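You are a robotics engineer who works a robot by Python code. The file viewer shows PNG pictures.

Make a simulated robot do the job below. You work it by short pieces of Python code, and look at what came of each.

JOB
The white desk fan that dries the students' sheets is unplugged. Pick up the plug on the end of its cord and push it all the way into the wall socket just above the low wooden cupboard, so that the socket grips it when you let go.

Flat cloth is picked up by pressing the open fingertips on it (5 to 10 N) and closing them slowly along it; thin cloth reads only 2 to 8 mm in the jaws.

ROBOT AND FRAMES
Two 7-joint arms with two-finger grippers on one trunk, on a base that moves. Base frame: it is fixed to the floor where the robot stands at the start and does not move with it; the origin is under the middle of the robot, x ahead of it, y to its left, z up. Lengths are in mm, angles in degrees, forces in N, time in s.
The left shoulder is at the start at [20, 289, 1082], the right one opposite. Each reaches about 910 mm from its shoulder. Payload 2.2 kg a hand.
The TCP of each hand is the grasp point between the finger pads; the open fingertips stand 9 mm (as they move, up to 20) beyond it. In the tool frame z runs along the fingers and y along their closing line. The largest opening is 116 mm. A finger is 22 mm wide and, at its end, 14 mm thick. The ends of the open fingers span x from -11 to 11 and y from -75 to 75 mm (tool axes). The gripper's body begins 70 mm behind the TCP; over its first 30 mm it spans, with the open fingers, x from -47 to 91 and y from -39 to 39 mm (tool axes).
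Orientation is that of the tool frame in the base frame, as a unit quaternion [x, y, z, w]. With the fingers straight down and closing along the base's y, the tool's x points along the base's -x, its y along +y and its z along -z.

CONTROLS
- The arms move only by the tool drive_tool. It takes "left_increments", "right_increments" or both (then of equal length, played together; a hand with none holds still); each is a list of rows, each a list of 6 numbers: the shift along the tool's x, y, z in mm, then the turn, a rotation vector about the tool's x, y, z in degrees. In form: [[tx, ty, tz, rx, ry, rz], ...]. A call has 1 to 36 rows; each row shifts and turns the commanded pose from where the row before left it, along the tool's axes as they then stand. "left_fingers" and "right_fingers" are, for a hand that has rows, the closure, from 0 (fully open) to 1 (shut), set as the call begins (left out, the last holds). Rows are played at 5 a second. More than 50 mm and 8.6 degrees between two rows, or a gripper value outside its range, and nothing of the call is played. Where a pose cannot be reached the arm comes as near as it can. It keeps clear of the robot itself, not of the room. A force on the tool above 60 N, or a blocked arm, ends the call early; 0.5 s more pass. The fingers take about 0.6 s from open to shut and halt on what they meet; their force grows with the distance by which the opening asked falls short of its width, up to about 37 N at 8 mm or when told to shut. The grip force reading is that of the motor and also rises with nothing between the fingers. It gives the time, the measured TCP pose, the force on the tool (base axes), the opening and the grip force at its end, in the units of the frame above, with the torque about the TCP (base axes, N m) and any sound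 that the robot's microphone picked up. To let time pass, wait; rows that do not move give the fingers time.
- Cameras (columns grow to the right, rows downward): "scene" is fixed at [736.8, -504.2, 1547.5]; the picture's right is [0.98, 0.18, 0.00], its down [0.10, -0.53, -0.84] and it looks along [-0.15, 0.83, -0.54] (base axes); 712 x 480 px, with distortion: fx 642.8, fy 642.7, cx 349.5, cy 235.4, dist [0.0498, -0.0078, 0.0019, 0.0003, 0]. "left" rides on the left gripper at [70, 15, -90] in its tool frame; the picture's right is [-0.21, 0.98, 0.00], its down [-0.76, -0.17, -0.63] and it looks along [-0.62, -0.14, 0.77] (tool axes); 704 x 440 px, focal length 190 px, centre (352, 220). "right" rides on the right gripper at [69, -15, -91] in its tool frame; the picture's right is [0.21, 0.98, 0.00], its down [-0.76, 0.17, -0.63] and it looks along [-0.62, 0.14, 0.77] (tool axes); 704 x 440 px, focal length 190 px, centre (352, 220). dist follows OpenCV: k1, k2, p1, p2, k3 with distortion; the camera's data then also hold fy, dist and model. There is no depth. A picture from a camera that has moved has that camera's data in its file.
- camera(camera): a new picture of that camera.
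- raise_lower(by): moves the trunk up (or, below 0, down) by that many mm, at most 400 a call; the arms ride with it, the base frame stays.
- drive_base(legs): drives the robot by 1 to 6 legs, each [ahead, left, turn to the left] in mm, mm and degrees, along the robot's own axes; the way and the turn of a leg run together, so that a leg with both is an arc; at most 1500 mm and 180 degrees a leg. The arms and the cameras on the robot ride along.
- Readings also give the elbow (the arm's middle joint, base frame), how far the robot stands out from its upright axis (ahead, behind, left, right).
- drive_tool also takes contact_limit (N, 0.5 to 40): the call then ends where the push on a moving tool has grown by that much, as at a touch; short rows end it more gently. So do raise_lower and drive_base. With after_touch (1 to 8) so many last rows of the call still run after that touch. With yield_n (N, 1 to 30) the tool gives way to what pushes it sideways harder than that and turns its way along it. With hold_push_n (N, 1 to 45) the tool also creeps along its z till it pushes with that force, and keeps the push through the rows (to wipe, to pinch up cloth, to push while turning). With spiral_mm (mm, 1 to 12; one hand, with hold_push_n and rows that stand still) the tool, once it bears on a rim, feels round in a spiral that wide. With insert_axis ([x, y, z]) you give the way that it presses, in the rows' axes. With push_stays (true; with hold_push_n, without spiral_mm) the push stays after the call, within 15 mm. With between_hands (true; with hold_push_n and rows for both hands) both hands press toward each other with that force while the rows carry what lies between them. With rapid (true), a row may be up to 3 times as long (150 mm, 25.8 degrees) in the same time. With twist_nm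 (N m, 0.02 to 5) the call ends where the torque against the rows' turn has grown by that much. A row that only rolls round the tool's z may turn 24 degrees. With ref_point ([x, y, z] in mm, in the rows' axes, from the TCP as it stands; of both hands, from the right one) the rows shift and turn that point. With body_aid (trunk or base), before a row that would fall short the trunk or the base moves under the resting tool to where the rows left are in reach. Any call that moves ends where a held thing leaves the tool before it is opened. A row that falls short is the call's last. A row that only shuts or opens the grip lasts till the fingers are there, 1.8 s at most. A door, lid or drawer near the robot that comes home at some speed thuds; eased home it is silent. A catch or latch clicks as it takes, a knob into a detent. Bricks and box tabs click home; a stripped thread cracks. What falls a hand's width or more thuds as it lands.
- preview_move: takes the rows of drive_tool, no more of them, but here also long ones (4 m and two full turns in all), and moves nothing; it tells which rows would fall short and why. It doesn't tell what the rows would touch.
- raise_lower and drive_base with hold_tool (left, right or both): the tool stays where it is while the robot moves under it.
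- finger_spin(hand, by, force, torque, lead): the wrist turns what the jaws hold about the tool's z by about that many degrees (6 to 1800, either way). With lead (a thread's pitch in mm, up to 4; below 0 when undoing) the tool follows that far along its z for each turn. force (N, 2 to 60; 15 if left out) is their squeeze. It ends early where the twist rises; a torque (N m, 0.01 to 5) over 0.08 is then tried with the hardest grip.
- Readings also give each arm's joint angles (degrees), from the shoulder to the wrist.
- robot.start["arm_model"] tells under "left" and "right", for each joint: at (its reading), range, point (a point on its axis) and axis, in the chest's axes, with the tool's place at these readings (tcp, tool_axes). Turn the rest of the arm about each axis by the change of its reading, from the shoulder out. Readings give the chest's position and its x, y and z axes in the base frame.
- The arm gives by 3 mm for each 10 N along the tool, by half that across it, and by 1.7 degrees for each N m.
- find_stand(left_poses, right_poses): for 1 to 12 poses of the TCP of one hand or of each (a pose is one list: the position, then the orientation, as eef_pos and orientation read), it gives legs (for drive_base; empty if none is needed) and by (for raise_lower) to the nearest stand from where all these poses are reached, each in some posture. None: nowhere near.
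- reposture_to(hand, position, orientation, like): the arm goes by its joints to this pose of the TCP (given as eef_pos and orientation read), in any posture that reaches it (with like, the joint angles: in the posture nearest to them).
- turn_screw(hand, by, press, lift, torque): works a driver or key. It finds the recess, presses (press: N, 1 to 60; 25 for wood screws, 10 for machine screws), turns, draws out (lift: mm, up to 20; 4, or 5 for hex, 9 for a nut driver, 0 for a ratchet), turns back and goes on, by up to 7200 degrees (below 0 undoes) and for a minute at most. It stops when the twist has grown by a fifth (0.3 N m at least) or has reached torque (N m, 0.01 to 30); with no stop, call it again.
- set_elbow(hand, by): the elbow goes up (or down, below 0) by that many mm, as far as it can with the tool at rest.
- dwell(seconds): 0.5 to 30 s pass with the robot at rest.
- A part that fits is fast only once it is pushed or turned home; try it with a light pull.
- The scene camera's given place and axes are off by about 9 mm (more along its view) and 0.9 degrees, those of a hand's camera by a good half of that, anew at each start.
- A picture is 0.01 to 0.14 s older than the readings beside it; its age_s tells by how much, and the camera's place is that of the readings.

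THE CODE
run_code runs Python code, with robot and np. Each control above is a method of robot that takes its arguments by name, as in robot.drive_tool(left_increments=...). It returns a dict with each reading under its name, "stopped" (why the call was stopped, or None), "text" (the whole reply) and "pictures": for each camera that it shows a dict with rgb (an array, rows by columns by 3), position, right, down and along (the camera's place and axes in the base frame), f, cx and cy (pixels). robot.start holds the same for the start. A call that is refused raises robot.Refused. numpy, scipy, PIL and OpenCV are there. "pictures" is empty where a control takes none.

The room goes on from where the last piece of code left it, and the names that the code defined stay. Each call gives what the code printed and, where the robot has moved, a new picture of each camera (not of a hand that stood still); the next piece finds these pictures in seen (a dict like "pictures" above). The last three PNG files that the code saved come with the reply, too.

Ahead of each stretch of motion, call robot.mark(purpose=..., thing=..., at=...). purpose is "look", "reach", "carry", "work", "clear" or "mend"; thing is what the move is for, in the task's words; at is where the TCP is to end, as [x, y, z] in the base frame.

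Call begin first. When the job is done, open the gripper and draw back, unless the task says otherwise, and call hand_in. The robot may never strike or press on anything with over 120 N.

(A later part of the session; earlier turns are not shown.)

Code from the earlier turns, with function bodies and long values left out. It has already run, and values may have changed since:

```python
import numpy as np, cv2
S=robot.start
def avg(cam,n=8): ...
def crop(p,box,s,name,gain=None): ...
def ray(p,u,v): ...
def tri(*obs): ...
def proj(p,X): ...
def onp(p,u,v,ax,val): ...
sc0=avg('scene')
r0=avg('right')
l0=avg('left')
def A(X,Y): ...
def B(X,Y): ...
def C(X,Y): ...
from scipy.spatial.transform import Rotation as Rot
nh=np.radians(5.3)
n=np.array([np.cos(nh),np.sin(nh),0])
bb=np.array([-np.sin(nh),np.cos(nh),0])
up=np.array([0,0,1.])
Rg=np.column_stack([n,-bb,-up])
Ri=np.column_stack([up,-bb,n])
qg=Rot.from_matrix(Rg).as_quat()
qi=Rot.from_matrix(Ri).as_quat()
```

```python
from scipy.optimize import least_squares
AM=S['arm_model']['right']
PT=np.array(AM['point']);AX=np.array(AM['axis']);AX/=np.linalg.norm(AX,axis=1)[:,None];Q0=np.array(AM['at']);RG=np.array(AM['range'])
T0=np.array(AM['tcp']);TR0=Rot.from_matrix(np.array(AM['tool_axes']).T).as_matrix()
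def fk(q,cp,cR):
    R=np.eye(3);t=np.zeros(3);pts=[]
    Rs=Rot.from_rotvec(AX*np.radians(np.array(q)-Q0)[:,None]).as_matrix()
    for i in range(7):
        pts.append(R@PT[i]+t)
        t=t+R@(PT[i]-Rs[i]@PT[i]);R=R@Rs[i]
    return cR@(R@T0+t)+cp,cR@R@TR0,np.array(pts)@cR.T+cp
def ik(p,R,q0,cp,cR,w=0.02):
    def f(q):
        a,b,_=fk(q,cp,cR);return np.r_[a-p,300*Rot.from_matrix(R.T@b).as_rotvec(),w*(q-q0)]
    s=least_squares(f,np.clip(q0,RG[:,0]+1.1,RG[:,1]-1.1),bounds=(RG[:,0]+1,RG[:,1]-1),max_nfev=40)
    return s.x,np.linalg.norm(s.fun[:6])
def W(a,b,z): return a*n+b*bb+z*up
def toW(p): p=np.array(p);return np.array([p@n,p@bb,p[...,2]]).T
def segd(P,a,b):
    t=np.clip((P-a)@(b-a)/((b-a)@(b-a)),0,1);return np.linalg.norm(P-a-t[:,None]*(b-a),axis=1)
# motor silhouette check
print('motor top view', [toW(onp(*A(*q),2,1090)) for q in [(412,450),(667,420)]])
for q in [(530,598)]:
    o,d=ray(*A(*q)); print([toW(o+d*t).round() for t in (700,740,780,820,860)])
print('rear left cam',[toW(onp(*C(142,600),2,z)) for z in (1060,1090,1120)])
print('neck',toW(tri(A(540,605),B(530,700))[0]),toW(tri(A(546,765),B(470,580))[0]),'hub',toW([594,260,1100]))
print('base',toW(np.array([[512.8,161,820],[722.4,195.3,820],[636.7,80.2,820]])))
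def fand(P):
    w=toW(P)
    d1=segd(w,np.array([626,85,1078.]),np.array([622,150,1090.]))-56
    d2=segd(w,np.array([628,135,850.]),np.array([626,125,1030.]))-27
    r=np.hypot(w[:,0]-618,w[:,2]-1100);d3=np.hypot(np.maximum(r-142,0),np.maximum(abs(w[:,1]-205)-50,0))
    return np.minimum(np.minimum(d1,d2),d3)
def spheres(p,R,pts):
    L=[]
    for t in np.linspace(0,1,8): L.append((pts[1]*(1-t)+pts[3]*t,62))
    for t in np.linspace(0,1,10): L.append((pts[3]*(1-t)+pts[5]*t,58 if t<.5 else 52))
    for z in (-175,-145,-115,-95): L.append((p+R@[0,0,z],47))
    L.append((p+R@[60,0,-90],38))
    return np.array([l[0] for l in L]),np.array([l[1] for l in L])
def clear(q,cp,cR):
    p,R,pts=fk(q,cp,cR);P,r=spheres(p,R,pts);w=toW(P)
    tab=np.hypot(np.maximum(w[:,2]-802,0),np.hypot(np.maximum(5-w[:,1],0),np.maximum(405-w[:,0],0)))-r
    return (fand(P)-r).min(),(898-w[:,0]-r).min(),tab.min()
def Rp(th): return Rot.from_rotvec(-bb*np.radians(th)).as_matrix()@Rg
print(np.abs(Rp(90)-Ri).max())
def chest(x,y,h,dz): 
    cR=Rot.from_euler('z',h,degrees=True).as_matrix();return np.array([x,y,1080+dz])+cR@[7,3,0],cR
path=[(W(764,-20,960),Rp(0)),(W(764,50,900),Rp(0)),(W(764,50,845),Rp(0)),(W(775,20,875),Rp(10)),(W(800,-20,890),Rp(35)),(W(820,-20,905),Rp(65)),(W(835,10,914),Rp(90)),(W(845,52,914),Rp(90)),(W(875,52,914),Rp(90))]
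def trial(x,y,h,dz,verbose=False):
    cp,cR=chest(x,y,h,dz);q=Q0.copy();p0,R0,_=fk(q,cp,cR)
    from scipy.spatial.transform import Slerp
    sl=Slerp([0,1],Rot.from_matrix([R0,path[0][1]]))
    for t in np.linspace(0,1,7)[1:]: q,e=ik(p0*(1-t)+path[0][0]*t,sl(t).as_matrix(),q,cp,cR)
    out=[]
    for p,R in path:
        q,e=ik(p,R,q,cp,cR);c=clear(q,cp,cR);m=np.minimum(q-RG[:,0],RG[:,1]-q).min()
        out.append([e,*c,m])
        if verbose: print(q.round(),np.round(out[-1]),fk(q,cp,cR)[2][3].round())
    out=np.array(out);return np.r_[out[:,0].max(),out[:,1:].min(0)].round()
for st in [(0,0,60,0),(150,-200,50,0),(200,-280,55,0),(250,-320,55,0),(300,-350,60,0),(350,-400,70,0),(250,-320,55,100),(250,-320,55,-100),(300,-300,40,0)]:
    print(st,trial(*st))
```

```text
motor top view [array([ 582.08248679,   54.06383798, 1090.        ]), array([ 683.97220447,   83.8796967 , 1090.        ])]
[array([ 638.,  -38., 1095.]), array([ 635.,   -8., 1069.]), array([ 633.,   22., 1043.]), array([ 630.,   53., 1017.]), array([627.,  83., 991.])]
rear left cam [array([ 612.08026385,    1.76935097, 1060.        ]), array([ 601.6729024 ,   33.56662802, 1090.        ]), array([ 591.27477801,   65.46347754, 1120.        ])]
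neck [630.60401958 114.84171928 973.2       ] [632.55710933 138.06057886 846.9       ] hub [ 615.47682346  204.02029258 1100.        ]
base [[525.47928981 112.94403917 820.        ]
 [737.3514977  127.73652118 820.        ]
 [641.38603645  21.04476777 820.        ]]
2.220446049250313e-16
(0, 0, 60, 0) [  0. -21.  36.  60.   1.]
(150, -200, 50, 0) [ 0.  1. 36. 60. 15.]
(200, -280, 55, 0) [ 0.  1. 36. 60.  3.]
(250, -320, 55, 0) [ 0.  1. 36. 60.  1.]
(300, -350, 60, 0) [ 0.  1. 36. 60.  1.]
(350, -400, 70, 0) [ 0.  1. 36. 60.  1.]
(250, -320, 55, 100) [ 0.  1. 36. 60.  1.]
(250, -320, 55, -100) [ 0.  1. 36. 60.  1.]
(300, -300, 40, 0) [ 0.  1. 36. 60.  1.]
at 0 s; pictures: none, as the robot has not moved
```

```python
def fand(P):
    w=toW(P)
    d1=segd(w,np.array([630,85,1078.]),np.array([624,140,1088.]))-54
    d2=segd(w,np.array([632,138,850.]),np.array([631,113,1020.]))-19
    r=np.hypot(w[:,0]-618,w[:,2]-1100);d3=np.hypot(np.maximum(r-142,0),np.maximum(abs(w[:,1]-205)-50,0))
    return np.minimum(np.minimum(d1,d2),d3)
def spheres(p,R,pts):
    L=[]
    for t in np.linspace(0,1,8): L.append((pts[1]*(1-t)+pts[3]*t,62))
    for t in np.linspace(0,1,10): L.append((pts[3]*(1-t)+pts[5]*t,58 if t<.7 else 45))
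    for z in (-175,-145,-115,-95): L.append((p+R@[0,0,z],45))
    L.append((p+R@[60,0,-90],38))
    return np.array([l[0] for l in L]),np.array([l[1] for l in L])
for st in [(150,-200,50,0),(150,-200,50,100),(200,-250,45,50),(200,-250,45,150),(200,-250,60,100),(280,-280,35,100)]:
    print(st);print(trial(*st,verbose=True))
```

```text
(150, -200, 50, 0)
[ 130.   28.   35.   82.  -48.  -68. -107.] [  0.  71.  36. 209.  40.] [ 676. -258. 1272.]
[ 118.   19.   38.   69.  -46.  -66. -108.] [  0.  40.  36. 148.  42.] [ 667. -184. 1223.]
[ 113.   18.   37.   69.  -48.  -61. -107.] [ 0. 40. 36. 93. 41.] [ 672. -174. 1196.]
[122.  19.  30.  81. -56. -55. -98.] [  0.  28.  42. 122.  42.] [ 663. -197. 1245.]
[131.  13.  19.  98. -87. -45. -65.] [  0.  19.  62. 123.  36.] [ 625. -194. 1294.]
[ 127.    3.   14.  104. -118.  -62.  -31.] [  0.  36.  96. 100.  26.] [ 593. -140. 1277.]
[ 116.   -7.    8.   94. -125.  -81.  -20.] [  0.  28. 113.  67.  16.] [ 564.  -77. 1213.]
[ 113.   -8.    9.   84. -123.  -78.  -27.] [  0.   4. 103.  67.  15.] [ 561.  -67. 1193.]
[ 111.   -7.    7.   80. -124.  -75.  -29.] [ 0.  6. 73. 67. 16.] [ 573.  -71. 1183.]
[ 0.  4. 36. 67. 15.]
(150, -200, 50, 100)
[ 121.   27.   33.   84.  -52.  -58. -105.] [  0.  71.  36. 209.  49.] [ 691. -236. 1331.]
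[ 109.   18.   36.   67.  -49.  -58. -107.] [  0.  40.  36. 148.  41.] [ 675. -164. 1270.]
[ 103.   16.   36.   64.  -50.  -54. -107.] [ 0. 39. 36. 93. 39.] [ 675. -152. 1234.]
[113.  16.  27.  78. -59. -45. -95.] [  0.  28.  42. 122.  39.] [ 669. -166. 1291.]
[119.  12.  18.  95. -99. -43. -53.] [  0.  19.  62. 123.  35.] [ 645. -158. 1329.]
[ 113.    1.   13.   97. -123.  -64.  -23.] [  0.  32.  96. 100.  24.] [ 609. -103. 1298.]
[ 101.   -8.    6.   84. -126.  -83.  -17.] [  0.  20. 113.  67.  15.] [ 576.  -58. 1223.]
[  98.   -9.    7.   73. -125.  -80.  -24.] [  0.  -2. 103.  67.  14.] [ 569.  -52. 1203.]
[  97.   -7.    6.   68. -126.  -77.  -26.] [ 0.  1. 73. 67. 16.] [ 580.  -59. 1193.]
[ 0. -2. 36. 67. 14.]
(200, -250, 45, 50)
[ 120.   14.   40.   74.  -46.  -65. -104.] [  0.  71.  36. 209.  37.] [ 694. -256. 1290.]
[ 107.    3.   42.   54.  -45.  -67. -107.] [  0.  40.  36. 148.  26.] [ 670. -186. 1219.]
[ 102.    2.   40.   53.  -46.  -63. -107.] [ 0. 40. 36. 93. 25.] [ 671. -178. 1186.]
[112.   4.  34.  68. -53. -54. -97.] [  0.  28.  42. 122.  27.] [ 671. -198. 1246.]
[123.  -5.  18.  87. -76. -41. -65.] [  0.  19.  62. 123.  18.] [ 613. -180. 1304.]
[ 120.  -20.    9.   90. -103.  -53.  -30.] [  0.  35.  96. 100.   3.] [ 548. -126. 1275.]
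[ 106.  -22.    6.   77. -115.  -78.  -25.] [  0.  39. 113.  67.   1.] [ 555. -104. 1196.]
[ 101.  -22.    7.   65. -114.  -76.  -34.] [  0.  12. 103.  67.   1.] [ 557. -100. 1167.]
[  99.  -20.    6.   60. -115.  -74.  -36.] [ 0. 20. 73. 67.  3.] [ 571. -105. 1155.]
[ 0. 12. 36. 67.  1.]
(200, -250, 45, 150)
[ 111.   12.   37.   73.  -49.  -56. -102.] [  0.  71.  36. 209.  35.] [ 703. -234. 1339.]
[  97.    1.   40.   49.  -47.  -61. -108.] [  0.  40.  36. 148.  24.] [ 669. -171. 1254.]
[  90.   -1.   39.   43.  -48.  -59. -110.] [ 0. 38. 36. 93. 22.] [ 660. -163. 1209.]
[102.   2.  31.  63. -55. -48. -96.] [  0.  28.  42. 122.  25.] [ 670. -176. 1280.]
[111.  -9.  13.  81. -83. -36. -55.] [  0.  19.  62. 123.  14.] [ 616. -146. 1332.]
[ 105.  -22.    3.   81. -106.  -54.  -24.] [  0.  32.  96. 100.   1.] [ 557. -103. 1290.]
[  90.  -22.    1.   63. -116.  -79.  -25.] [  0.  37. 113.  67.   1.] [ 560. -101. 1199.]
[  84.  -22.    2.   47. -116.  -76.  -35.] [  0.  12. 103.  67.   1.] [ 556. -105. 1163.]
[  81.  -20.    1.   40. -116.  -73.  -38.] [ 0. 20. 73. 67.  3.] [ 568. -114. 1146.]
[ 0. 12. 36. 67.  1.]
(200, -250, 60, 100)
[128.  32.  27.  95. -54. -54. -93.] [  0.  71.  36. 209.  42.] [ 749. -231. 1353.]
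[114.  23.  32.  79. -51. -53. -95.] [  0.  40.  36. 148.  46.] [ 732. -159. 1295.]
[108.  22.  31.  76. -52. -48. -95.] [ 0. 42. 36. 93. 45.] [ 732. -144. 1261.]
[118.  20.  22.  88. -61. -42. -83.] [  0.  28.  42. 122.  43.] [ 716. -152. 1316.]
[122.  12.  14. 103. -99. -44. -42.] [  0.  19.  62. 123.  35.] [ 679. -134. 1348.]
[ 116.   -1.    8.  103. -115.  -65.  -16.] [  0.  28.  96. 100.  22.] [ 621.  -73. 1311.]
[ 103.  -10.    1.   90. -114.  -84.  -12.] [  0.  11. 113.  67.  13.] [ 582.  -33. 1233.]
[ 100.  -10.    2.   80. -113.  -81.  -19.] [  0. -12. 103.  67.  13.] [ 581.  -31. 1217.]
[  99.   -8.    0.   76. -115.  -79.  -21.] [  0. -10.  73.  67.  15.] [ 595.  -35. 1210.]
[  0. -12.  36.  67.  13.]
(280, -280, 35, 100)
[ 112.   -6.   45.   64.  -44.  -64. -101.] [  0.  71.  36. 209.  17.] [ 708. -257. 1296.]
[  95.  -20.   44.   31.  -45.  -72. -109.] [  0.  40.  36. 148.   3.] [ 656. -192. 1189.]
[  86.  -22.   46.   22.  -50.  -72. -112.] [ 0. 38. 36. 93.  1.] [ 641. -185. 1137.]
[101. -15.  40.  52. -54. -59. -96.] [  0.  28.  42. 122.   8.] [ 679. -211. 1227.]
[114. -22.  26.  74. -74. -46. -65.] [  0.  19.  62. 123.   1.] [ 636. -199. 1291.]
[ 105.  -22.   31.   74. -113.  -73.  -41.] [  0.  36.  96. 100.   1.] [ 645. -190. 1241.]
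[  86.  -22.   36.   55. -143.  -94.  -46.] [  0.  53. 113.  67.   1.] [ 644. -188. 1133.]
[  75.  -22.   53.   38. -163.  -89.  -60.] [  6.  18. 103.  69.   1.] [ 627. -192. 1078.]
[  74.  -22.   52.   32. -163.  -84.  -61.] [ 8. 27. 74. 70.  1.] [ 626. -193. 1073.]
[ 8. 18. 36. 67.  1.]
at 0 s; pictures: none, as the robot has not moved
```

```python
def swivel(pts):
    s,e,w=pts[1],pts[3],pts[5];u=(w-s)/np.linalg.norm(w-s);v=e-s-((e-s)@u)*u
    z=up-(up@u)*u;z/=np.linalg.norm(z);r=np.cross(u,z)
    return np.degrees(np.arctan2(v@r,v@z))
def iks(p,R,sw,q0,cp,cR):
    def f(q):
        a,b,pts=fk(q,cp,cR);return np.r_[a-p,300*Rot.from_matrix(R.T@b).as_rotvec(),2*((swivel(pts)-sw+180)%360-180)]
    s=least_squares(f,q0,max_nfev=40);return s.x,np.linalg.norm(s.fun)
def clear2(q,cp,cR):
    p,R,pts=fk(q,cp,cR);P,r=spheres(p,R,pts);P=P[:16];r=r[:16];w=toW(P)
    tab=np.hypot(np.maximum(w[:,2]-802,0),np.hypot(np.maximum(5-w[:,1],0),np.maximum(405-w[:,0],0)))-r
    return (fand(P)-r).min(),(898-w[:,0]-r).min(),tab.min()
print('start swivel',swivel(fk(Q0,*chest(0,0,0,0))[2]))
for st in [(150,-250,55,0),(200,-300,60,0),(200,-300,60,-100),(200,-300,60,100),(250,-350,75,0)]:
    cp,cR=chest(*st);print(st)
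    for k,q in ((2,[113,18,37,69,-48,-61,-107]),(7,[113,-8,9,84,-123,-78,-27])):
        q=np.array(q,float)
        for sw in (20,40,60,80,100,120):
            q,e=iks(*path[k],sw,q,cp,cR)
            print('  ',k,sw,q.round(),round(e),np.round(clear2(q,cp,cR)),np.minimum(q-RG[:,0],RG[:,1]-q).min().round(),fk(q,cp,cR)[2][3].round())
```

```text
start swivel 2.863583380060652
(150, -250, 55, 0)
   2 20 [ 116.   10.   17.   63.  -24.  -57. -117.] 0 [ 39. 122. 242.] 33.0 [ 634. -150. 1213.]
   2 40 [ 111.   19.   36.   63.  -46.  -63. -107.] 0 [ 49. 113. 236.] 42.0 [ 672. -178. 1186.]
   2 60 [ 104.   26.   56.   63.  -65.  -72. -100.] 0 [ 57. 105. 227.] 43.0 [ 700. -200. 1144.]
   2 80 [ 93.  30.  78.  63. -83. -82. -97.] 0 [ 61. 100. 214.] 33.0 [ 714. -212. 1093.]
   2 100 [  81.   30.  101.   63. -100.  -93.  -98.] 0 [ 63. 101. 196.] 22.0 [ 712. -214. 1039.]
   2 120 [  71.   26.  124.   63. -117. -104. -101.] 0 [ 62. 106. 179.] 11.0 [ 696. -205.  988.]
   7 20 [ 109.    2.   19.   79. -130.  -86.  -36.] 0 [ 19. 218. 124.] 25.0 [ 604. -108. 1170.]
   7 40 [ 103.   13.   36.   79. -145.  -95.  -46.] 0 [ 36. 198. 117.] 19.0 [ 654. -141. 1137.]
   7 60 [  94.   22.   55.   79. -162. -100.  -57.] 0 [ 56. 167. 106.] 2.0 [ 688. -173. 1087.]
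   7 80 [  82.   27.   76.   79. -179. -103.  -71.] 0 [ 75. 156.  94.] -15.0 [ 701. -200. 1025.]
   7 100 [  68.   27.   98.   79. -197. -101.  -84.] 0 [ 84. 166.  80.] -33.0 [ 693. -218.  960.]
   7 120 [  55.   24.  119.   79. -214.  -95.  -96.] 0 [ 87. 195.  67.] -50.0 [ 664. -225.  898.]
(200, -300, 60, 0)
   2 20 [ 117.    9.   18.   67.  -25.  -55. -110.] 0 [ 46. 114. 243.] 32.0 [ 669. -159. 1221.]
   2 40 [112.  18.  36.  66. -47. -62. -99.] 0 [ 57. 100. 238.] 41.0 [ 712. -184. 1193.]
   2 60 [104.  26.  56.  66. -66. -71. -93.] 0 [ 65.  90. 228.] 44.0 [ 743. -203. 1149.]
   2 80 [ 93.  30.  78.  66. -83. -82. -89.] 0 [ 70.  85. 215.] 33.0 [ 759. -215. 1095.]
   2 100 [  81.   30.  101.   66. -100.  -94.  -90.] 0 [ 72.  86. 196.] 21.0 [ 758. -217. 1037.]
   2 120 [  70.   26.  124.   66. -117. -104.  -93.] 0 [ 70.  92. 178.] 11.0 [ 739. -210.  983.]
   7 20 [ 108.    0.   20.   78. -124.  -89.  -37.] 0 [ 21. 210. 124.] 23.0 [ 629. -112. 1168.]
   7 40 [ 102.   11.   37.   78. -140.  -99.  -45.] 0 [ 37. 170. 117.] 16.0 [ 682. -139. 1136.]
   7 60 [  94.   19.   55.   78. -158. -106.  -57.] 0 [ 57. 136. 106.] 6.0 [ 719. -166. 1086.]
   7 80 [  82.   24.   75.   78. -177. -109.  -70.] 0 [ 75. 121.  93.] -13.0 [ 735. -190. 1025.]
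   7 100 [  69.   25.   97.   78. -196. -107.  -83.] 0 [ 84. 129.  80.] -32.0 [ 729. -209.  960.]
   7 120 [  56.   21.  118.   78. -215. -101.  -96.] 0 [ 87. 157.  67.] -51.0 [ 702. -219.  899.]
(200, -300, 60, -100)
   2 20 [ 126.    9.   18.   65.  -22.  -65. -112.] 0 [ 46. 117. 232.] 32.0 [ 656. -180. 1170.]
   2 40 [ 121.   18.   36.   65.  -43.  -71. -101.] 0 [ 57. 104. 227.] 41.0 [ 700. -200. 1142.]
   2 60 [113.  25.  57.  65. -61. -79. -94.] 0 [ 65.  94. 216.] 36.0 [ 734. -213. 1099.]
   2 80 [102.  29.  79.  65. -78. -90. -90.] 0 [ 71.  87. 199.] 25.0 [ 754. -217. 1046.]
   2 100 [  90.   29.  102.   65.  -95. -101.  -90.] 0 [ 73.  86. 181.] 14.0 [ 757. -211.  991.]
   2 120 [  80.   25.  124.   65. -112. -112.  -92.] 0 [ 72.  90. 163.] 3.0 [ 743. -197.  938.]
   7 20 [ 120.    2.   22.   83. -122.  -88.  -43.] 0 [ 34. 212. 118.] 25.0 [ 625. -140. 1140.]
   7 40 [ 114.   13.   38.   83. -137.  -99.  -52.] 0 [ 50. 170. 110.] 16.0 [ 684. -163. 1104.]
   7 60 [ 104.   22.   57.   83. -154. -107.  -63.] 0 [ 69. 130.  98.] 8.0 [ 726. -183. 1049.]
   7 80 [  91.   27.   77.   83. -173. -111.  -77.] 0 [ 82. 110.  84.] -9.0 [ 748. -198.  981.]
   7 100 [  77.   27.   99.   83. -193. -110.  -92.] 0 [ 86. 113.  69.] -29.0 [ 745. -207.  909.]
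   7 120 [  63.   23.  120.   83. -211. -105. -105.] 0 [ 87. 139.  49.] -47.0 [ 719. -207.  842.]
(200, -300, 60, 100)
   2 20 [ 106.    8.   18.   62.  -27.  -48. -110.] 0 [ 45. 111. 251.] 31.0 [ 675. -138. 1254.]
   2 40 [102.  17.  36.  62. -50. -55. -99.] 0 [ 55.  99. 245.] 40.0 [ 713. -165. 1228.]
   2 60 [ 94.  24.  56.  62. -70. -64. -93.] 0 [ 62.  91. 237.] 47.0 [ 739. -188. 1189.]
   2 80 [ 84.  28.  78.  62. -88. -75. -91.] 0 [ 67.  88. 226.] 40.0 [ 750. -206. 1140.]
   2 100 [  73.   28.  101.   62. -105.  -85.  -92.] 0 [ 68.  90. 212.] 30.0 [ 745. -215. 1088.]
   2 120 [  63.   24.  123.   62. -122.  -95.  -96.] 0 [ 65.  97. 197.] 20.0 [ 724. -215. 1039.]
   7 20 [  94.   -2.   18.   66. -126.  -89.  -33.] 0 [ 14. 211. 126.] 21.0 [ 623.  -97. 1180.]
   7 40 [  90.    7.   35.   66. -143.  -97.  -41.] 0 [ 28. 184. 121.] 18.0 [ 666. -123. 1155.]
   7 60 [  82.   15.   54.   66. -161. -102.  -51.] 0 [ 46. 157. 112.] 3.0 [ 696. -152. 1115.]
   7 80 [  72.   19.   74.   66. -180. -104.  -63.] 0 [ 64. 148. 102.] -16.0 [ 707. -180. 1066.]
   7 100 [  61.   21.   95.   66. -199. -102.  -74.] 0 [ 77. 158.  92.] -35.0 [ 700. -204. 1015.]
   7 120 [  51.   18.  115.   66. -218.  -97.  -84.] 0 [ 84. 185.  82.] -54.0 [ 674. -220.  966.]
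(250, -350, 75, 0)
   2 20 [ 126.   19.   11.   82.  -28.  -47. -100.] 0 [ 55.  96. 252.] 42.0 [ 720. -144. 1259.]
   2 40 [121.  31.  28.  82. -51. -56. -87.] 0 [ 67.  78. 244.] 49.0 [ 776. -170. 1224.]
   2 60 [111.  41.  50.  82. -69. -68. -79.] 0 [ 77.  40. 233.] 47.0 [ 817. -191. 1169.]
   2 80 [ 96.  47.  76.  82. -85. -81. -76.] 0 [ 83.  20. 217.] 34.0 [ 839. -203. 1102.]
   2 100 [ 77.  47. 105.  82. -99. -95. -76.] 0 [ 85.  21. 194.] 20.0 [ 837. -207. 1030.]
   2 120 [  62.   41.  131.   82. -115. -108.  -80.] 0 [ 83.  45. 172.] 7.0 [ 813. -200.  963.]
   7 20 [ 112.    9.   17.   88. -118.  -96.  -31.] 0 [ 11. 176. 128.] 19.0 [ 670.  -81. 1189.]
   7 40 [ 106.   21.   33.   88. -134. -108.  -39.] 0 [ 29. 116. 120.] 7.0 [ 733. -105. 1152.]
   7 60 [  96.   31.   53.   88. -153. -117.  -52.] 0 [ 52.  74. 108.] -2.0 [ 778. -132. 1097.]
   7 80 [  82.   37.   76.   88. -174. -121.  -67.] 0 [74. 55. 93.] -10.0 [ 799. -158. 1028.]
   7 100 [  65.   37.  101.   88. -197. -119.  -84.] 0 [82. 61. 78.] -33.0 [ 795. -181.  956.]
   7 120 [  50.   32.  124.   88. -217. -113.  -98.] 0 [86. 92. 61.] -53.0 [ 765. -197.  887.]
at 0 s; pictures: none, as the robot has not moved
```

```python
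def show(r,side='right'):
    print('stopped:',r['stopped'])
    for k in ['clock',side+'_eef_pos',side+'_orientation',side+'_wrist_force',side+'_moment',side+'_width',side+'_gripper_force',side+'_joint angles',side+'_elbow','robot x, y, heading','chest position','trunk travel left (down, up)']:
        if k in r: print(' ',k,r[k])
    if side+'_eef_pos' in r: print('  wall frame',toW(np.array(r[side+'_eef_pos'])).round(1))
th=np.radians(60);D=np.array([210+3.4,-290+1.4])
c,s=np.cos(-th/2),np.sin(-th/2)
v=np.array([[c,-s],[s,c]])@D/(2*np.sin(th/2)/th);print(v)
robot.mark(purpose='reach',thing='plug',at=[554,37,1204])
r=robot.drive_base(legs=[[float(v[0]),float(v[1]),60]]);print(r['text'])
```

```text
[  42.42178553 -373.46722697]
clock: 3.3
left_eef_pos: [180.1, 362.7, 1274.9]
left_orientation: [-0.498, 0.867, -0.001, 0.001]
left_wrist_force: [0.0, 0.1, 0.0]
left_moment: [-0.04, 0.01, -0.01]
left_width: 114.5
left_gripper_force: 0.1
left_joint angles: [151.7, 5.0, -2.4, 49.5, -3.3, -101.8, -5.2]
left_elbow: [43.8, 67.6, 1386.0]
right_eef_pos: [556.7, 36.1, 1203.8]
right_orientation: [-0.499, 0.867, 0.0, 0.0]
right_wrist_force: [-0.7, 0.0, 0.0]
right_moment: [-0.04, 0.02, 0.01]
right_width: 114.3
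right_gripper_force: 0.0
right_joint angles: [166.2, -2.9, 21.2, 83.7, -2.4, -82.3, 21.5]
right_elbow: [503.9, -300.5, 1427.4]
trunk travel left (down, up): [-225.0, 265.0]
robot x, y, heading: [212.0, -283.8, 59.5]
stands out: [593.0, 292.0, 429.0, 348.0]
chest position: [212.3, -284.2, 1079.1]
chest axes: [[0.5039, 0.8637, -0.0035], [-0.8637, 0.5039, -0.0012], [0.0008, 0.0036, 1.0]]
at 3 s; pictures: scene, right, left
```

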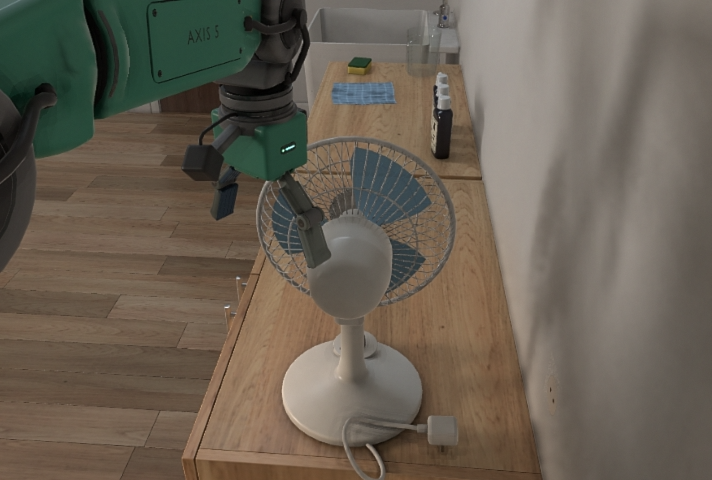

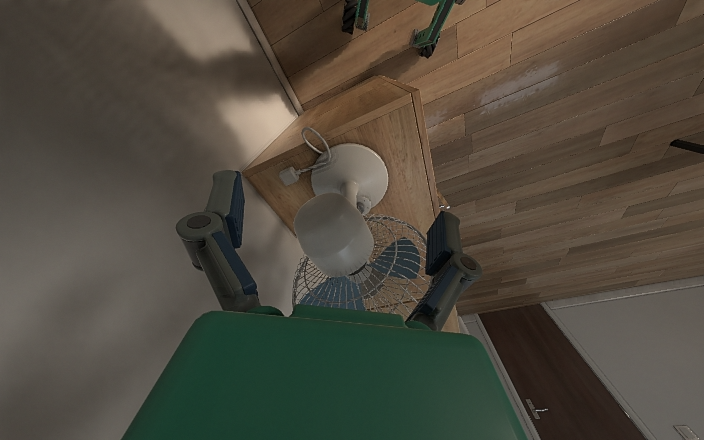

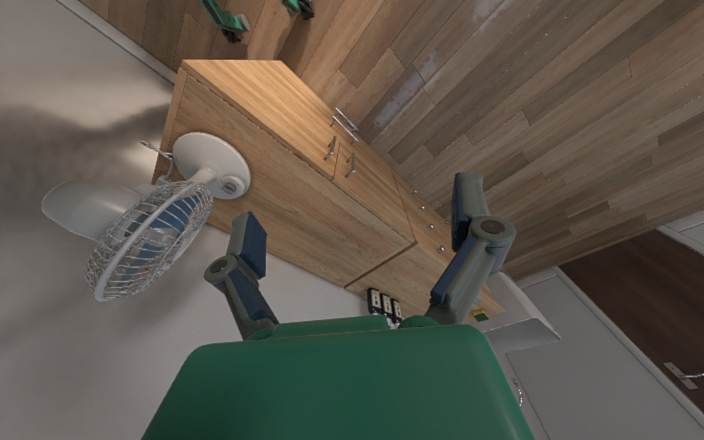

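```python
last=r
sc1=avg('scene');r1=avg('right');l1=avg('left')
ST1=r
crop(r1,(230,70,450,300),5,'a.png')
crop(l1,(20,50,380,320),4,'b.png')
crop(sc1,(0,0,360,280),4,'c.png')
from scipy.spatial.transform import Slerp, RotationSpline
from scipy.interpolate import PchipInterpolator
def pose(r): return np.array(r['right_eef_pos'],float),Rot.from_quat(r['right_orientation']).as_matrix()
def plan(p0,R0,wps,step=25.,ang=6.,ease=True):
    P=np.array([p0]+[w[0] for w in wps]);Rs=Rot.from_matrix(np.array([R0]+[w[1] for w in wps]))
    c=[max(np.linalg.norm(P[i+1]-P[i])/step,np.degrees((Rs[i].inv()*Rs[i+1]).magnitude())/ang,1e-3) for i in range(len(wps))]
    t=np.r_[0,np.cumsum(c)];N=max(int(np.ceil(t[-1]*(1.12 if ease else 1))),1)
    u=np.linspace(0,1,N+1)
    if ease: u=u-0.25*np.sin(2*np.pi*u)/(2*np.pi)
    tt=np.clip(u*t[-1],0,t[-1]);pp=PchipInterpolator(t,P)(tt);RR=Slerp(t,Rs)(tt).as_matrix()
    rows=[[*(RR[i].T@(pp[i+1]-pp[i])),*np.degrees(Rot.from_matrix(RR[i].T@RR[i+1]).as_rotvec())] for i in range(N)]
    return [[float(x) for x in w] for w in rows],pp,RR
def Rz(d): return Rot.from_euler('z',d,degrees=True).as_matrix()
p0,R0=pose(last)
wps=[(W(650,-70,1085),Rz(-70)@Rg),(W(745,-30,965),Rz(-20)@Rg),(W(764,30,925),Rg)]
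rows,pp,RR=plan(p0,R0,wps,30,7);print(len(rows))
print(robot.preview_move(right_increments=rows)['text'])
```

```text
21
every row is in reach
at 3 s; pictures: scene, a.png, b.png, c.png
```

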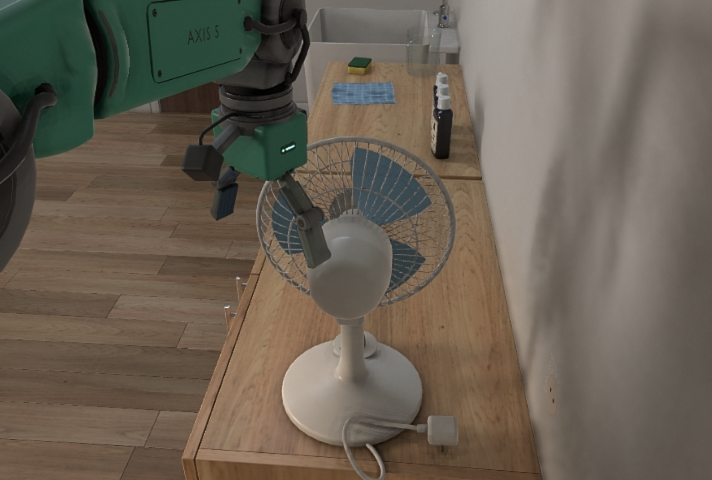

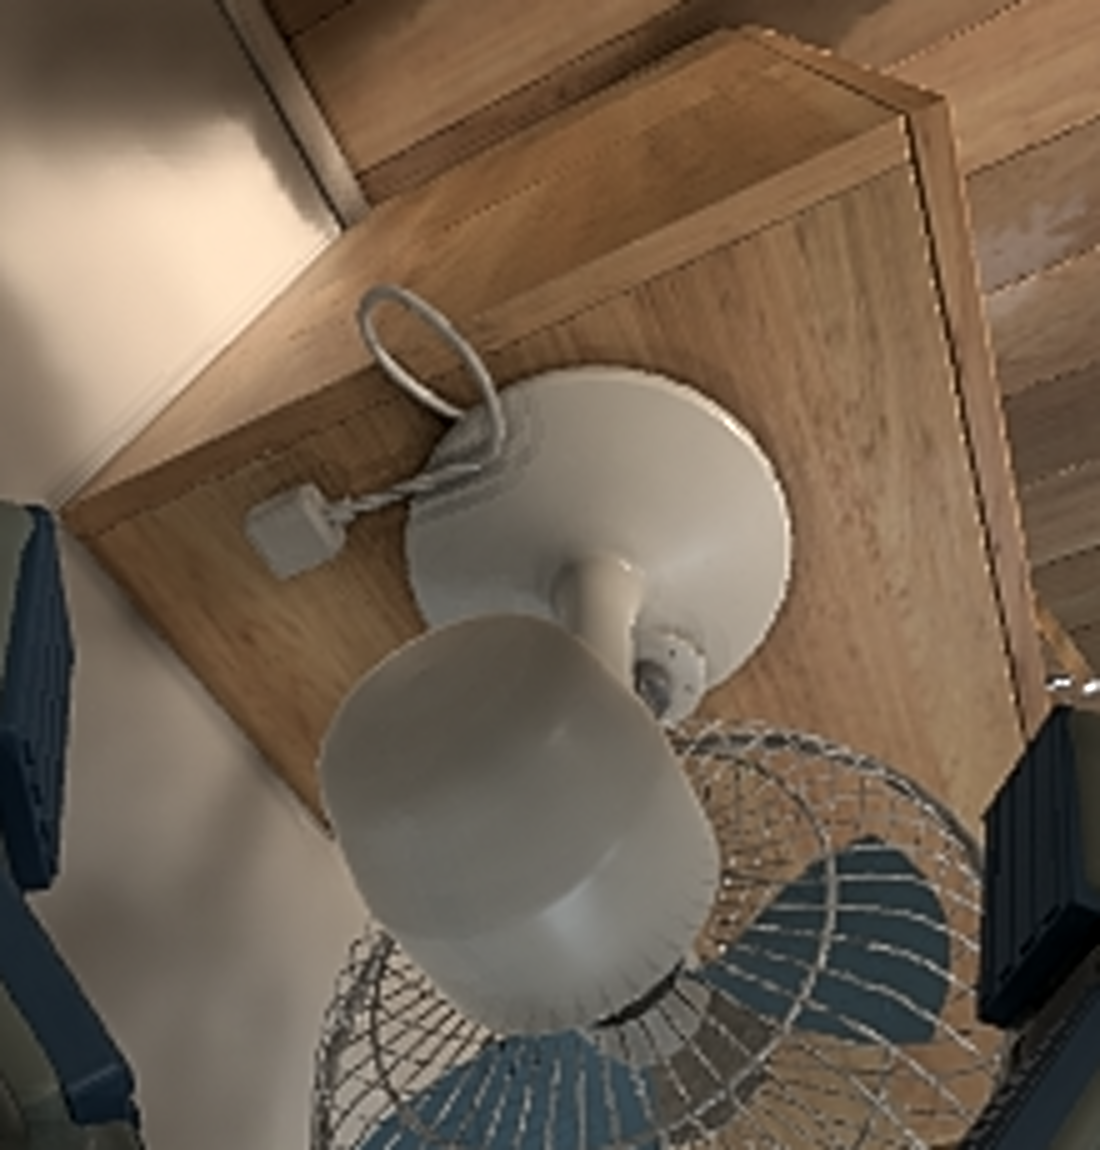

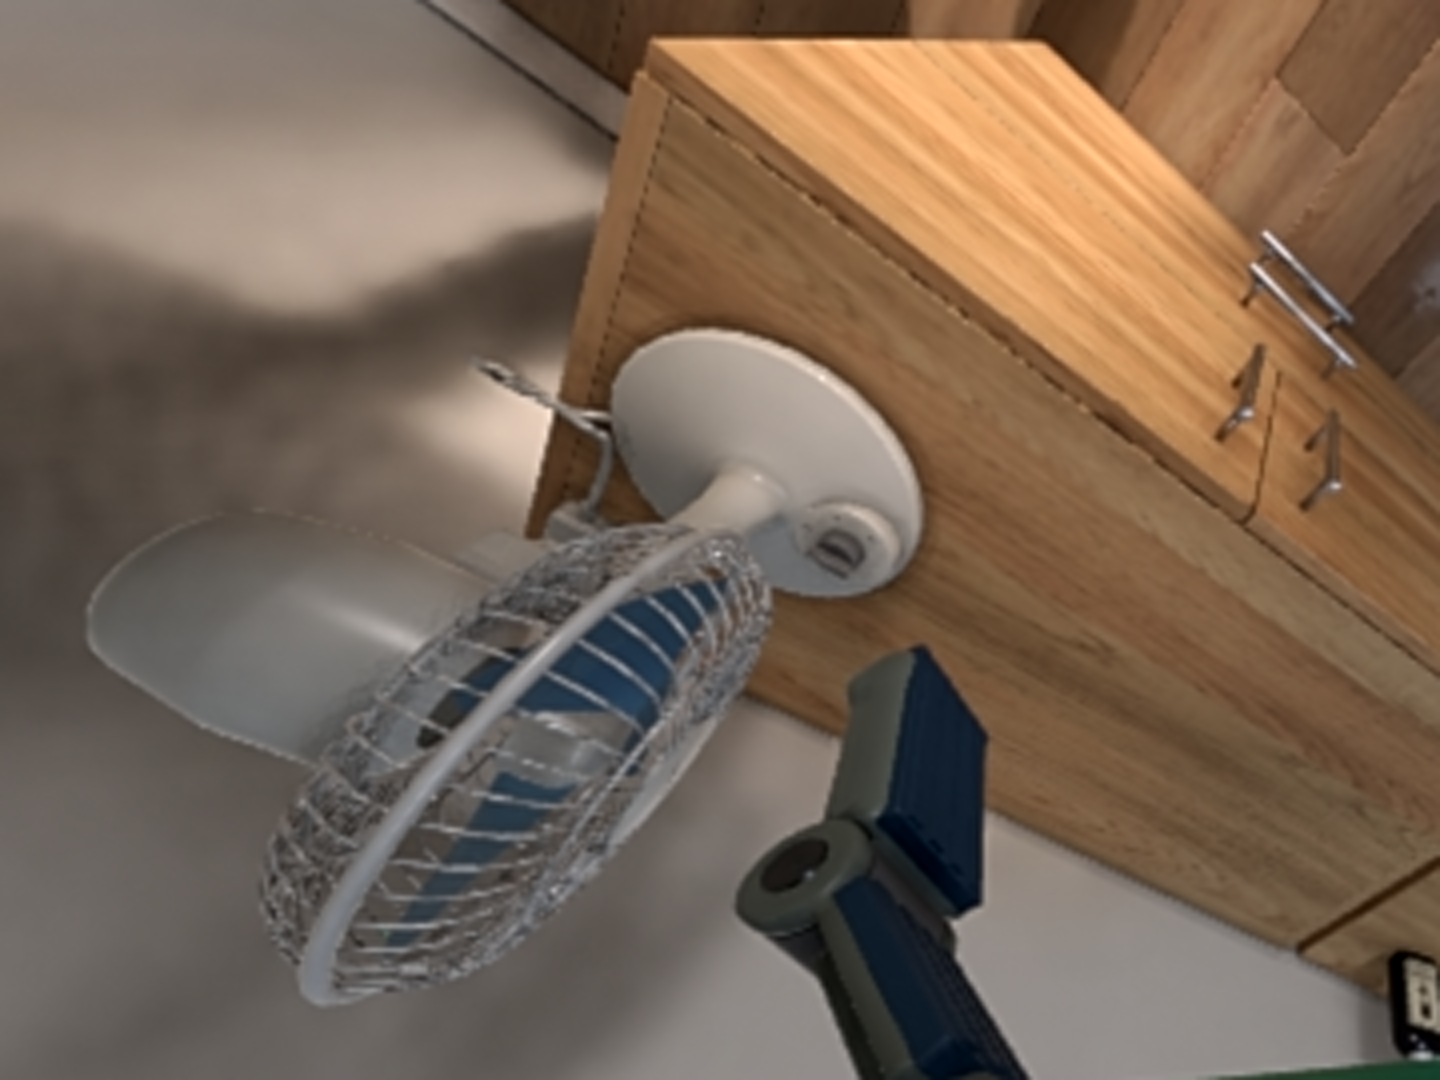

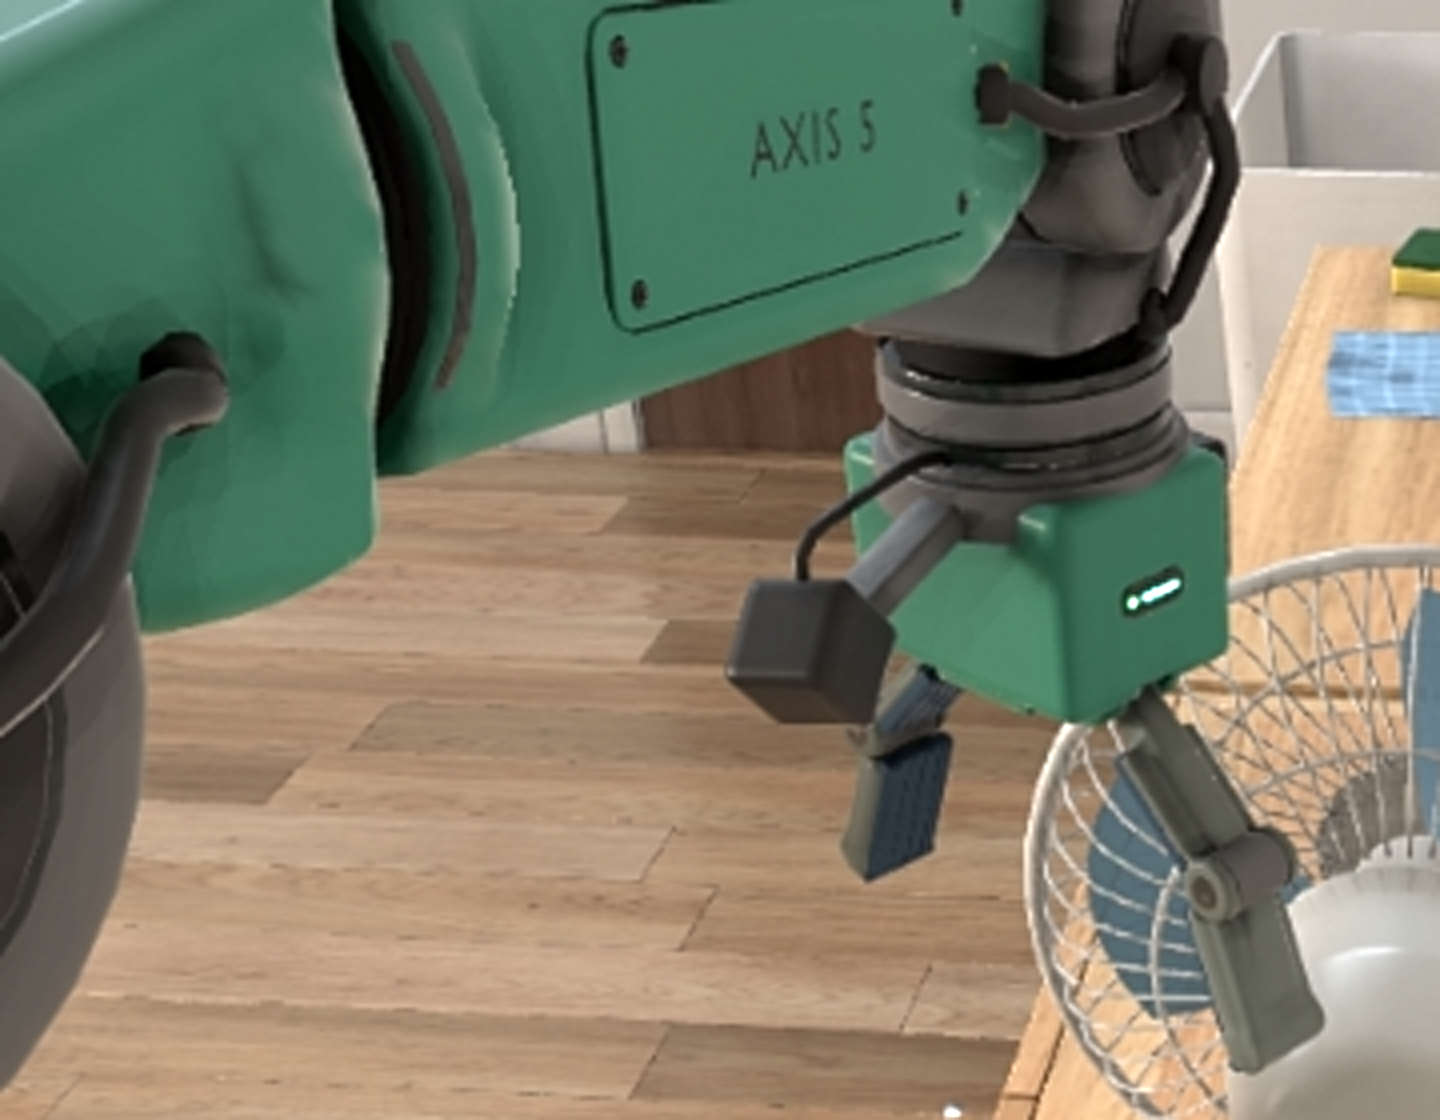

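```python
def D_(X,Y): return (r1,230+(X+.5)/5-.5,70+(Y+.5)/5-.5)
def E_(X,Y): return (l1,20+(X+.5)/4-.5,50+(Y+.5)/4-.5)
for p,nm in ((sc0,'s'),(sc1,'s'),(r0,'r'),(r1,'r'),(l0,'l'),(l1,'l')): p['name']=nm
OBS={'p1':[A(77,1016),B(372,214),C(163,217),D_(903,115),E_(640,72)],
'p2':[A(88,984),B(400,224),D_(912,160),E_(670,92)],
'p3':[B(182,761),D_(62,515)],
'p4':[A(1113,1060),D_(80,540),B(205,763)],
'p5':[A(267,463),B(1056,314),E_(1243,522)],
'p6':[A(38,1014),B(386,181),C(147,187),D_(945,100),E_(652,40)],
'far':[A(936,180),C(1255,445),E_(1298,948)],
'knot':[A(818,621),C(645,509)],
'plug':[(sc0,442.7,425),(r0,410.8,234.3),D_(296,538)],
'h1':[(sc0,520+367/12-.5,345+536/12-.5),(r0,390+233/14-.5,210+951/14-.5)],
'h2':[(sc0,520+401/12-.5,345+670/12-.5),(r0,390+153/14-.5,210+944/14-.5)],
'knob':[B(560,590),C(498,412),D_(655,685),E_(838,552)]}
def corr(p,x):
    q=dict(p);M=np.column_stack([p['right'],p['down'],p['along']]);M=Rot.from_matrix(M).as_matrix()
    q['position']=np.array(p['position'])+M@x[:3];M=M@Rot.from_rotvec(np.radians(x[3:6])).as_matrix()
    q['right'],q['down'],q['along']=M.T;return q
def bundle(OBS,sig=0.5):
    keys=list(OBS);X0=np.array([tri(*OBS[k])[0] for k in keys]);ci={'s':0,'r':1,'l':2}
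    def f(x):
        C_=x[:18].reshape(3,6);X=x[18:].reshape(-1,3);res=[]
        for k,Xk in zip(keys,X):
            for p,u,v in OBS[k]: res+=list((proj(corr(p,C_[ci[p['name']]]),Xk)-[u,v])/sig)
        res+=list(C_[0]/[5,5,8,.55,.55,.55])+list(C_[1]/[3,3,4,.35,.35,.35])+list(C_[2]/[3,3,4,.35,.35,.35])
        return np.array(res)
    s=least_squares(f,np.r_[np.zeros(18),X0.ravel()],loss='soft_l1')
    print('cams',s.x[:18].reshape(3,6).round(2),'rms',np.sqrt(np.mean(s.fun**2)).round(2))
    X=dict(zip(keys,s.x[18:].reshape(-1,3)))
    for k in keys: print(k,X[k].round(1),toW(X[k]).round(1))
    return dict(zip('srl',s.x[:18].reshape(3,6))),X
CC,XX=bundle(OBS)
g0=sc0['f64'].mean(2);g1=sc1['f64'].mean(2)
for box in [(350,130,460,300),(280,330,470,470)]:
    a=g0[box[1]:box[3],box[0]:box[2]];b=g1[box[1]:box[3],box[0]:box[2]]
    hp=lambda a:a-cv2.GaussianBlur(a,(0,0),3)
    print(cv2.phaseCorrelate(hp(a),hp(b)))
```

```text
cams [[ 4.14  2.77  6.67  0.74  0.27 -0.01]
 [ 3.28 -1.05 -2.46 -0.11 -0.01 -0.08]
 [ 1.26  0.73 -0.9  -0.83  0.26  0.39]] rms 0.88
p1 [427.8  52.6 799.6] [430.8  12.9 799.6]
p2 [427.4  68.7 802.7] [431.9  28.9 802.7]
p3 [907.3 100.2 789.2] [912.7  16.  789.2]
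p4 [898.3 114.2 798.4] [905.   30.8 798.4]
p5 [386.5 488.1 802. ] [430.  450.3 802. ]
p6 [409.6  52.1 798.4] [412.7  14.  798.4]
far [820.  992.5 793.9] [908.2 912.5 793.9]
knot [751.2 387.9 804.3] [783.8 316.9 804.3]
plug [762.  134.6 840.5] [771.2  63.7 840.5]
h1 [896.2 155.  914. ] [906.7  71.6 914. ]
h2 [897.9 135.1 914.2] [906.5  51.6 914.2]
knob [610.2 275.5 850.2] [633.  218.  850.2]
((0.022036370211246492, 0.063450554628659), 0.8974415479811283)
((-0.25233244999488136, 0.18099663707062064), 0.7126729401264144)
at 3 s; pictures: none, as the robot has not moved
```

```python
p0,R0=pose(last)
wps=[(W(660,-65,1095),Rz(-70)@Rg),(W(752,-10,970),Rz(-20)@Rg),(W(771,58,905),Rg)]
rows,pp,RR=plan(p0,R0,wps,30,7);print(len(rows))
robot.mark(purpose='reach',thing='plug',at=[float(x) for x in wps[-1][0]])
r=robot.drive_tool(right_increments=rows,right_fingers=0.38);last=r;show(r)
r2=avg('right');r2['name']='r';sc2=avg('scene');sc2['name']='s';ST2=r
crop(r2,(230,60,480,320),5,'a.png')
```

```text
21
stopped: None
  clock 8.5
  right_eef_pos [762.5, 128.1, 906.5]
  right_orientation [0.999, 0.044, 0.0, 0.001]
  right_wrist_force [0.4, 0.6, -0.2]
  right_moment [-0.01, 0.05, -0.03]
  right_width 70.6
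  right_gripper_force 0.3
  right_joint angles [119.4, 19.0, 36.7, 69.1, -45.2, -66.4, -98.5]
  right_elbow [717.3, -191.6, 1230.7]
  robot x, y, heading [212.3, -283.9, 59.5]
  chest position [214.5, -281.9, 1080.5]
  trunk travel left (down, up) [-225.0, 265.0]
  wall frame [771.1  57.1 906.5]
at 9 s; pictures: scene, right, a.png
```

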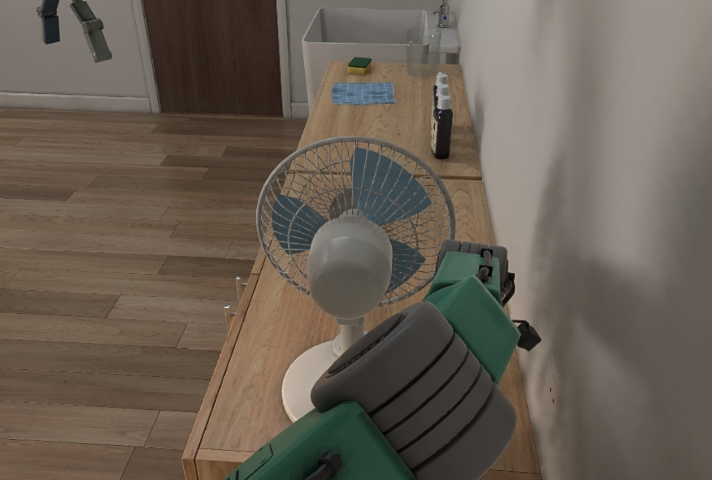

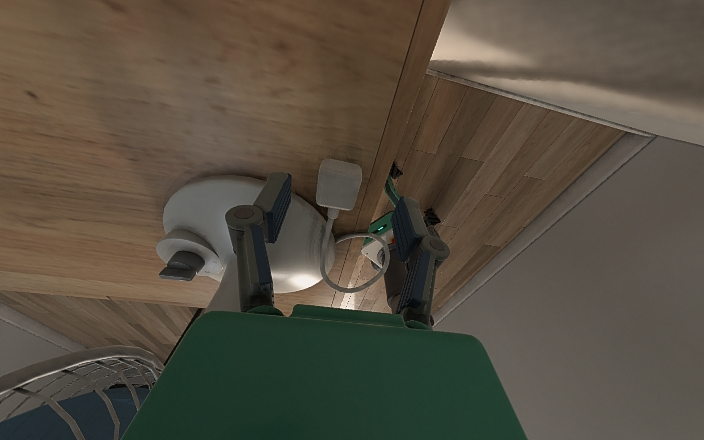

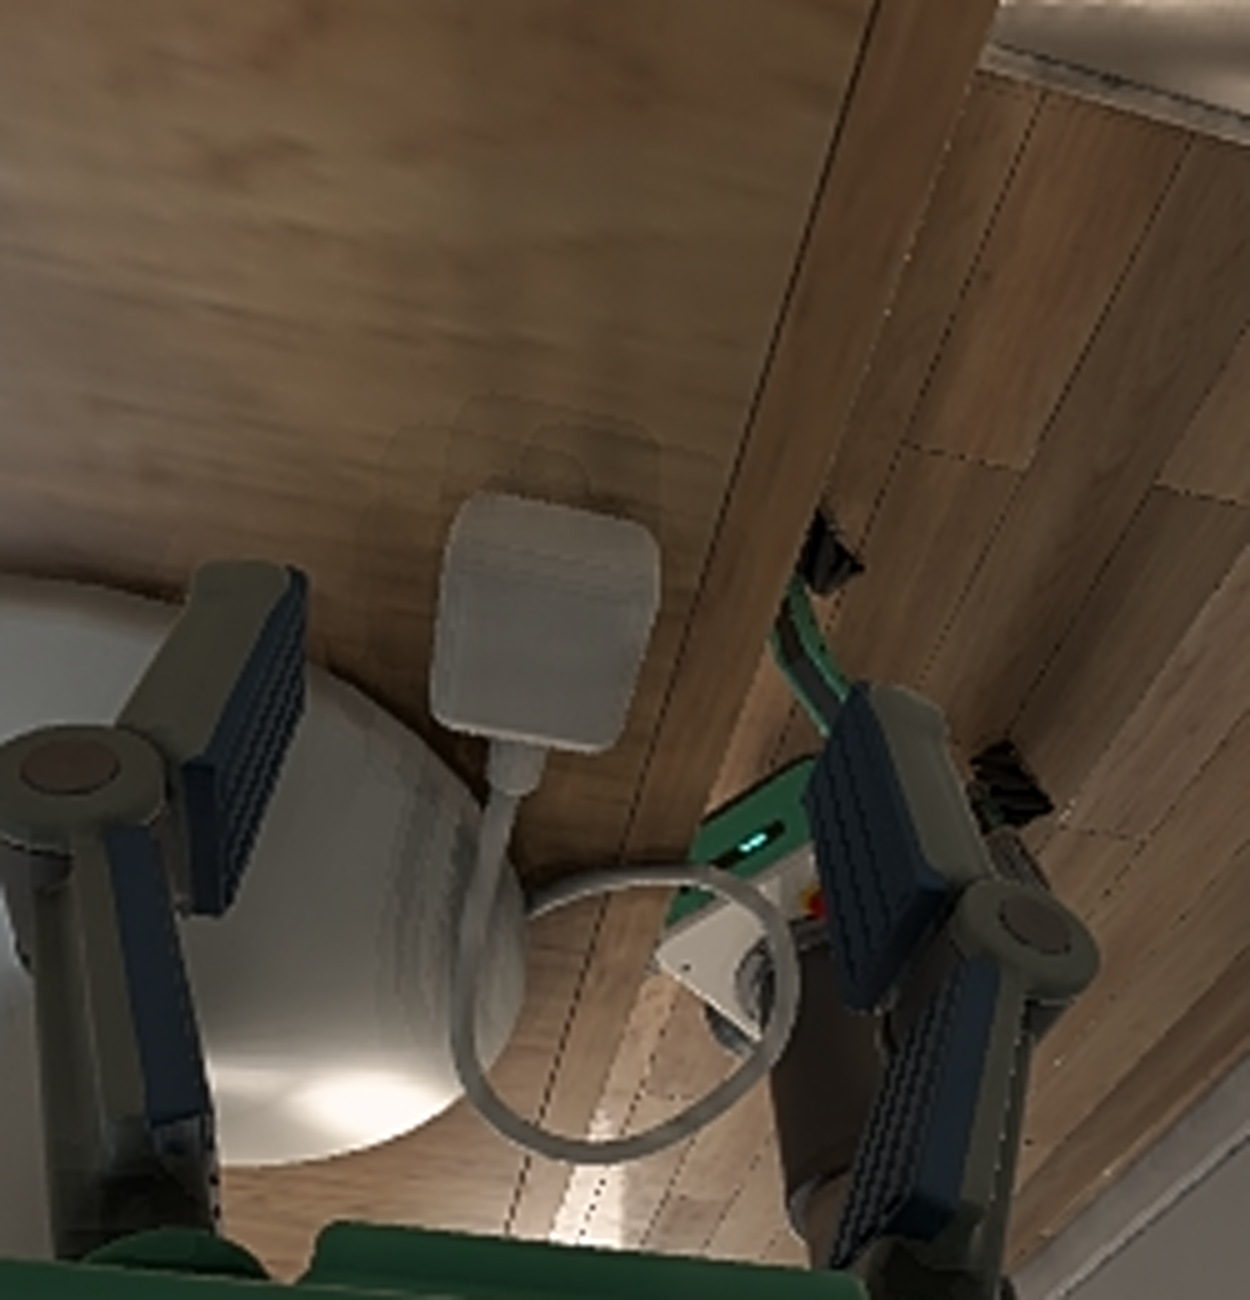

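```python
def contour(p,box,s,thr,name=None):
    a=p['f64'].astype(np.float32)[box[1]:box[3],box[0]:box[2]]
    a=cv2.resize(a,None,fx=s,fy=s,interpolation=cv2.INTER_CUBIC)
    m=(a[...,2]/(a[...,0]+1e-3)>thr).astype(np.uint8)
    return a,m
crop(r2,(305,148,375,230),14,'a.png')
crop(r1,(270,158,310,194),24,'b.png')
crop(sc1,(412,405,472,462),18,'c.png')
```

```text
at 9 s; pictures: a.png, b.png, c.png
```

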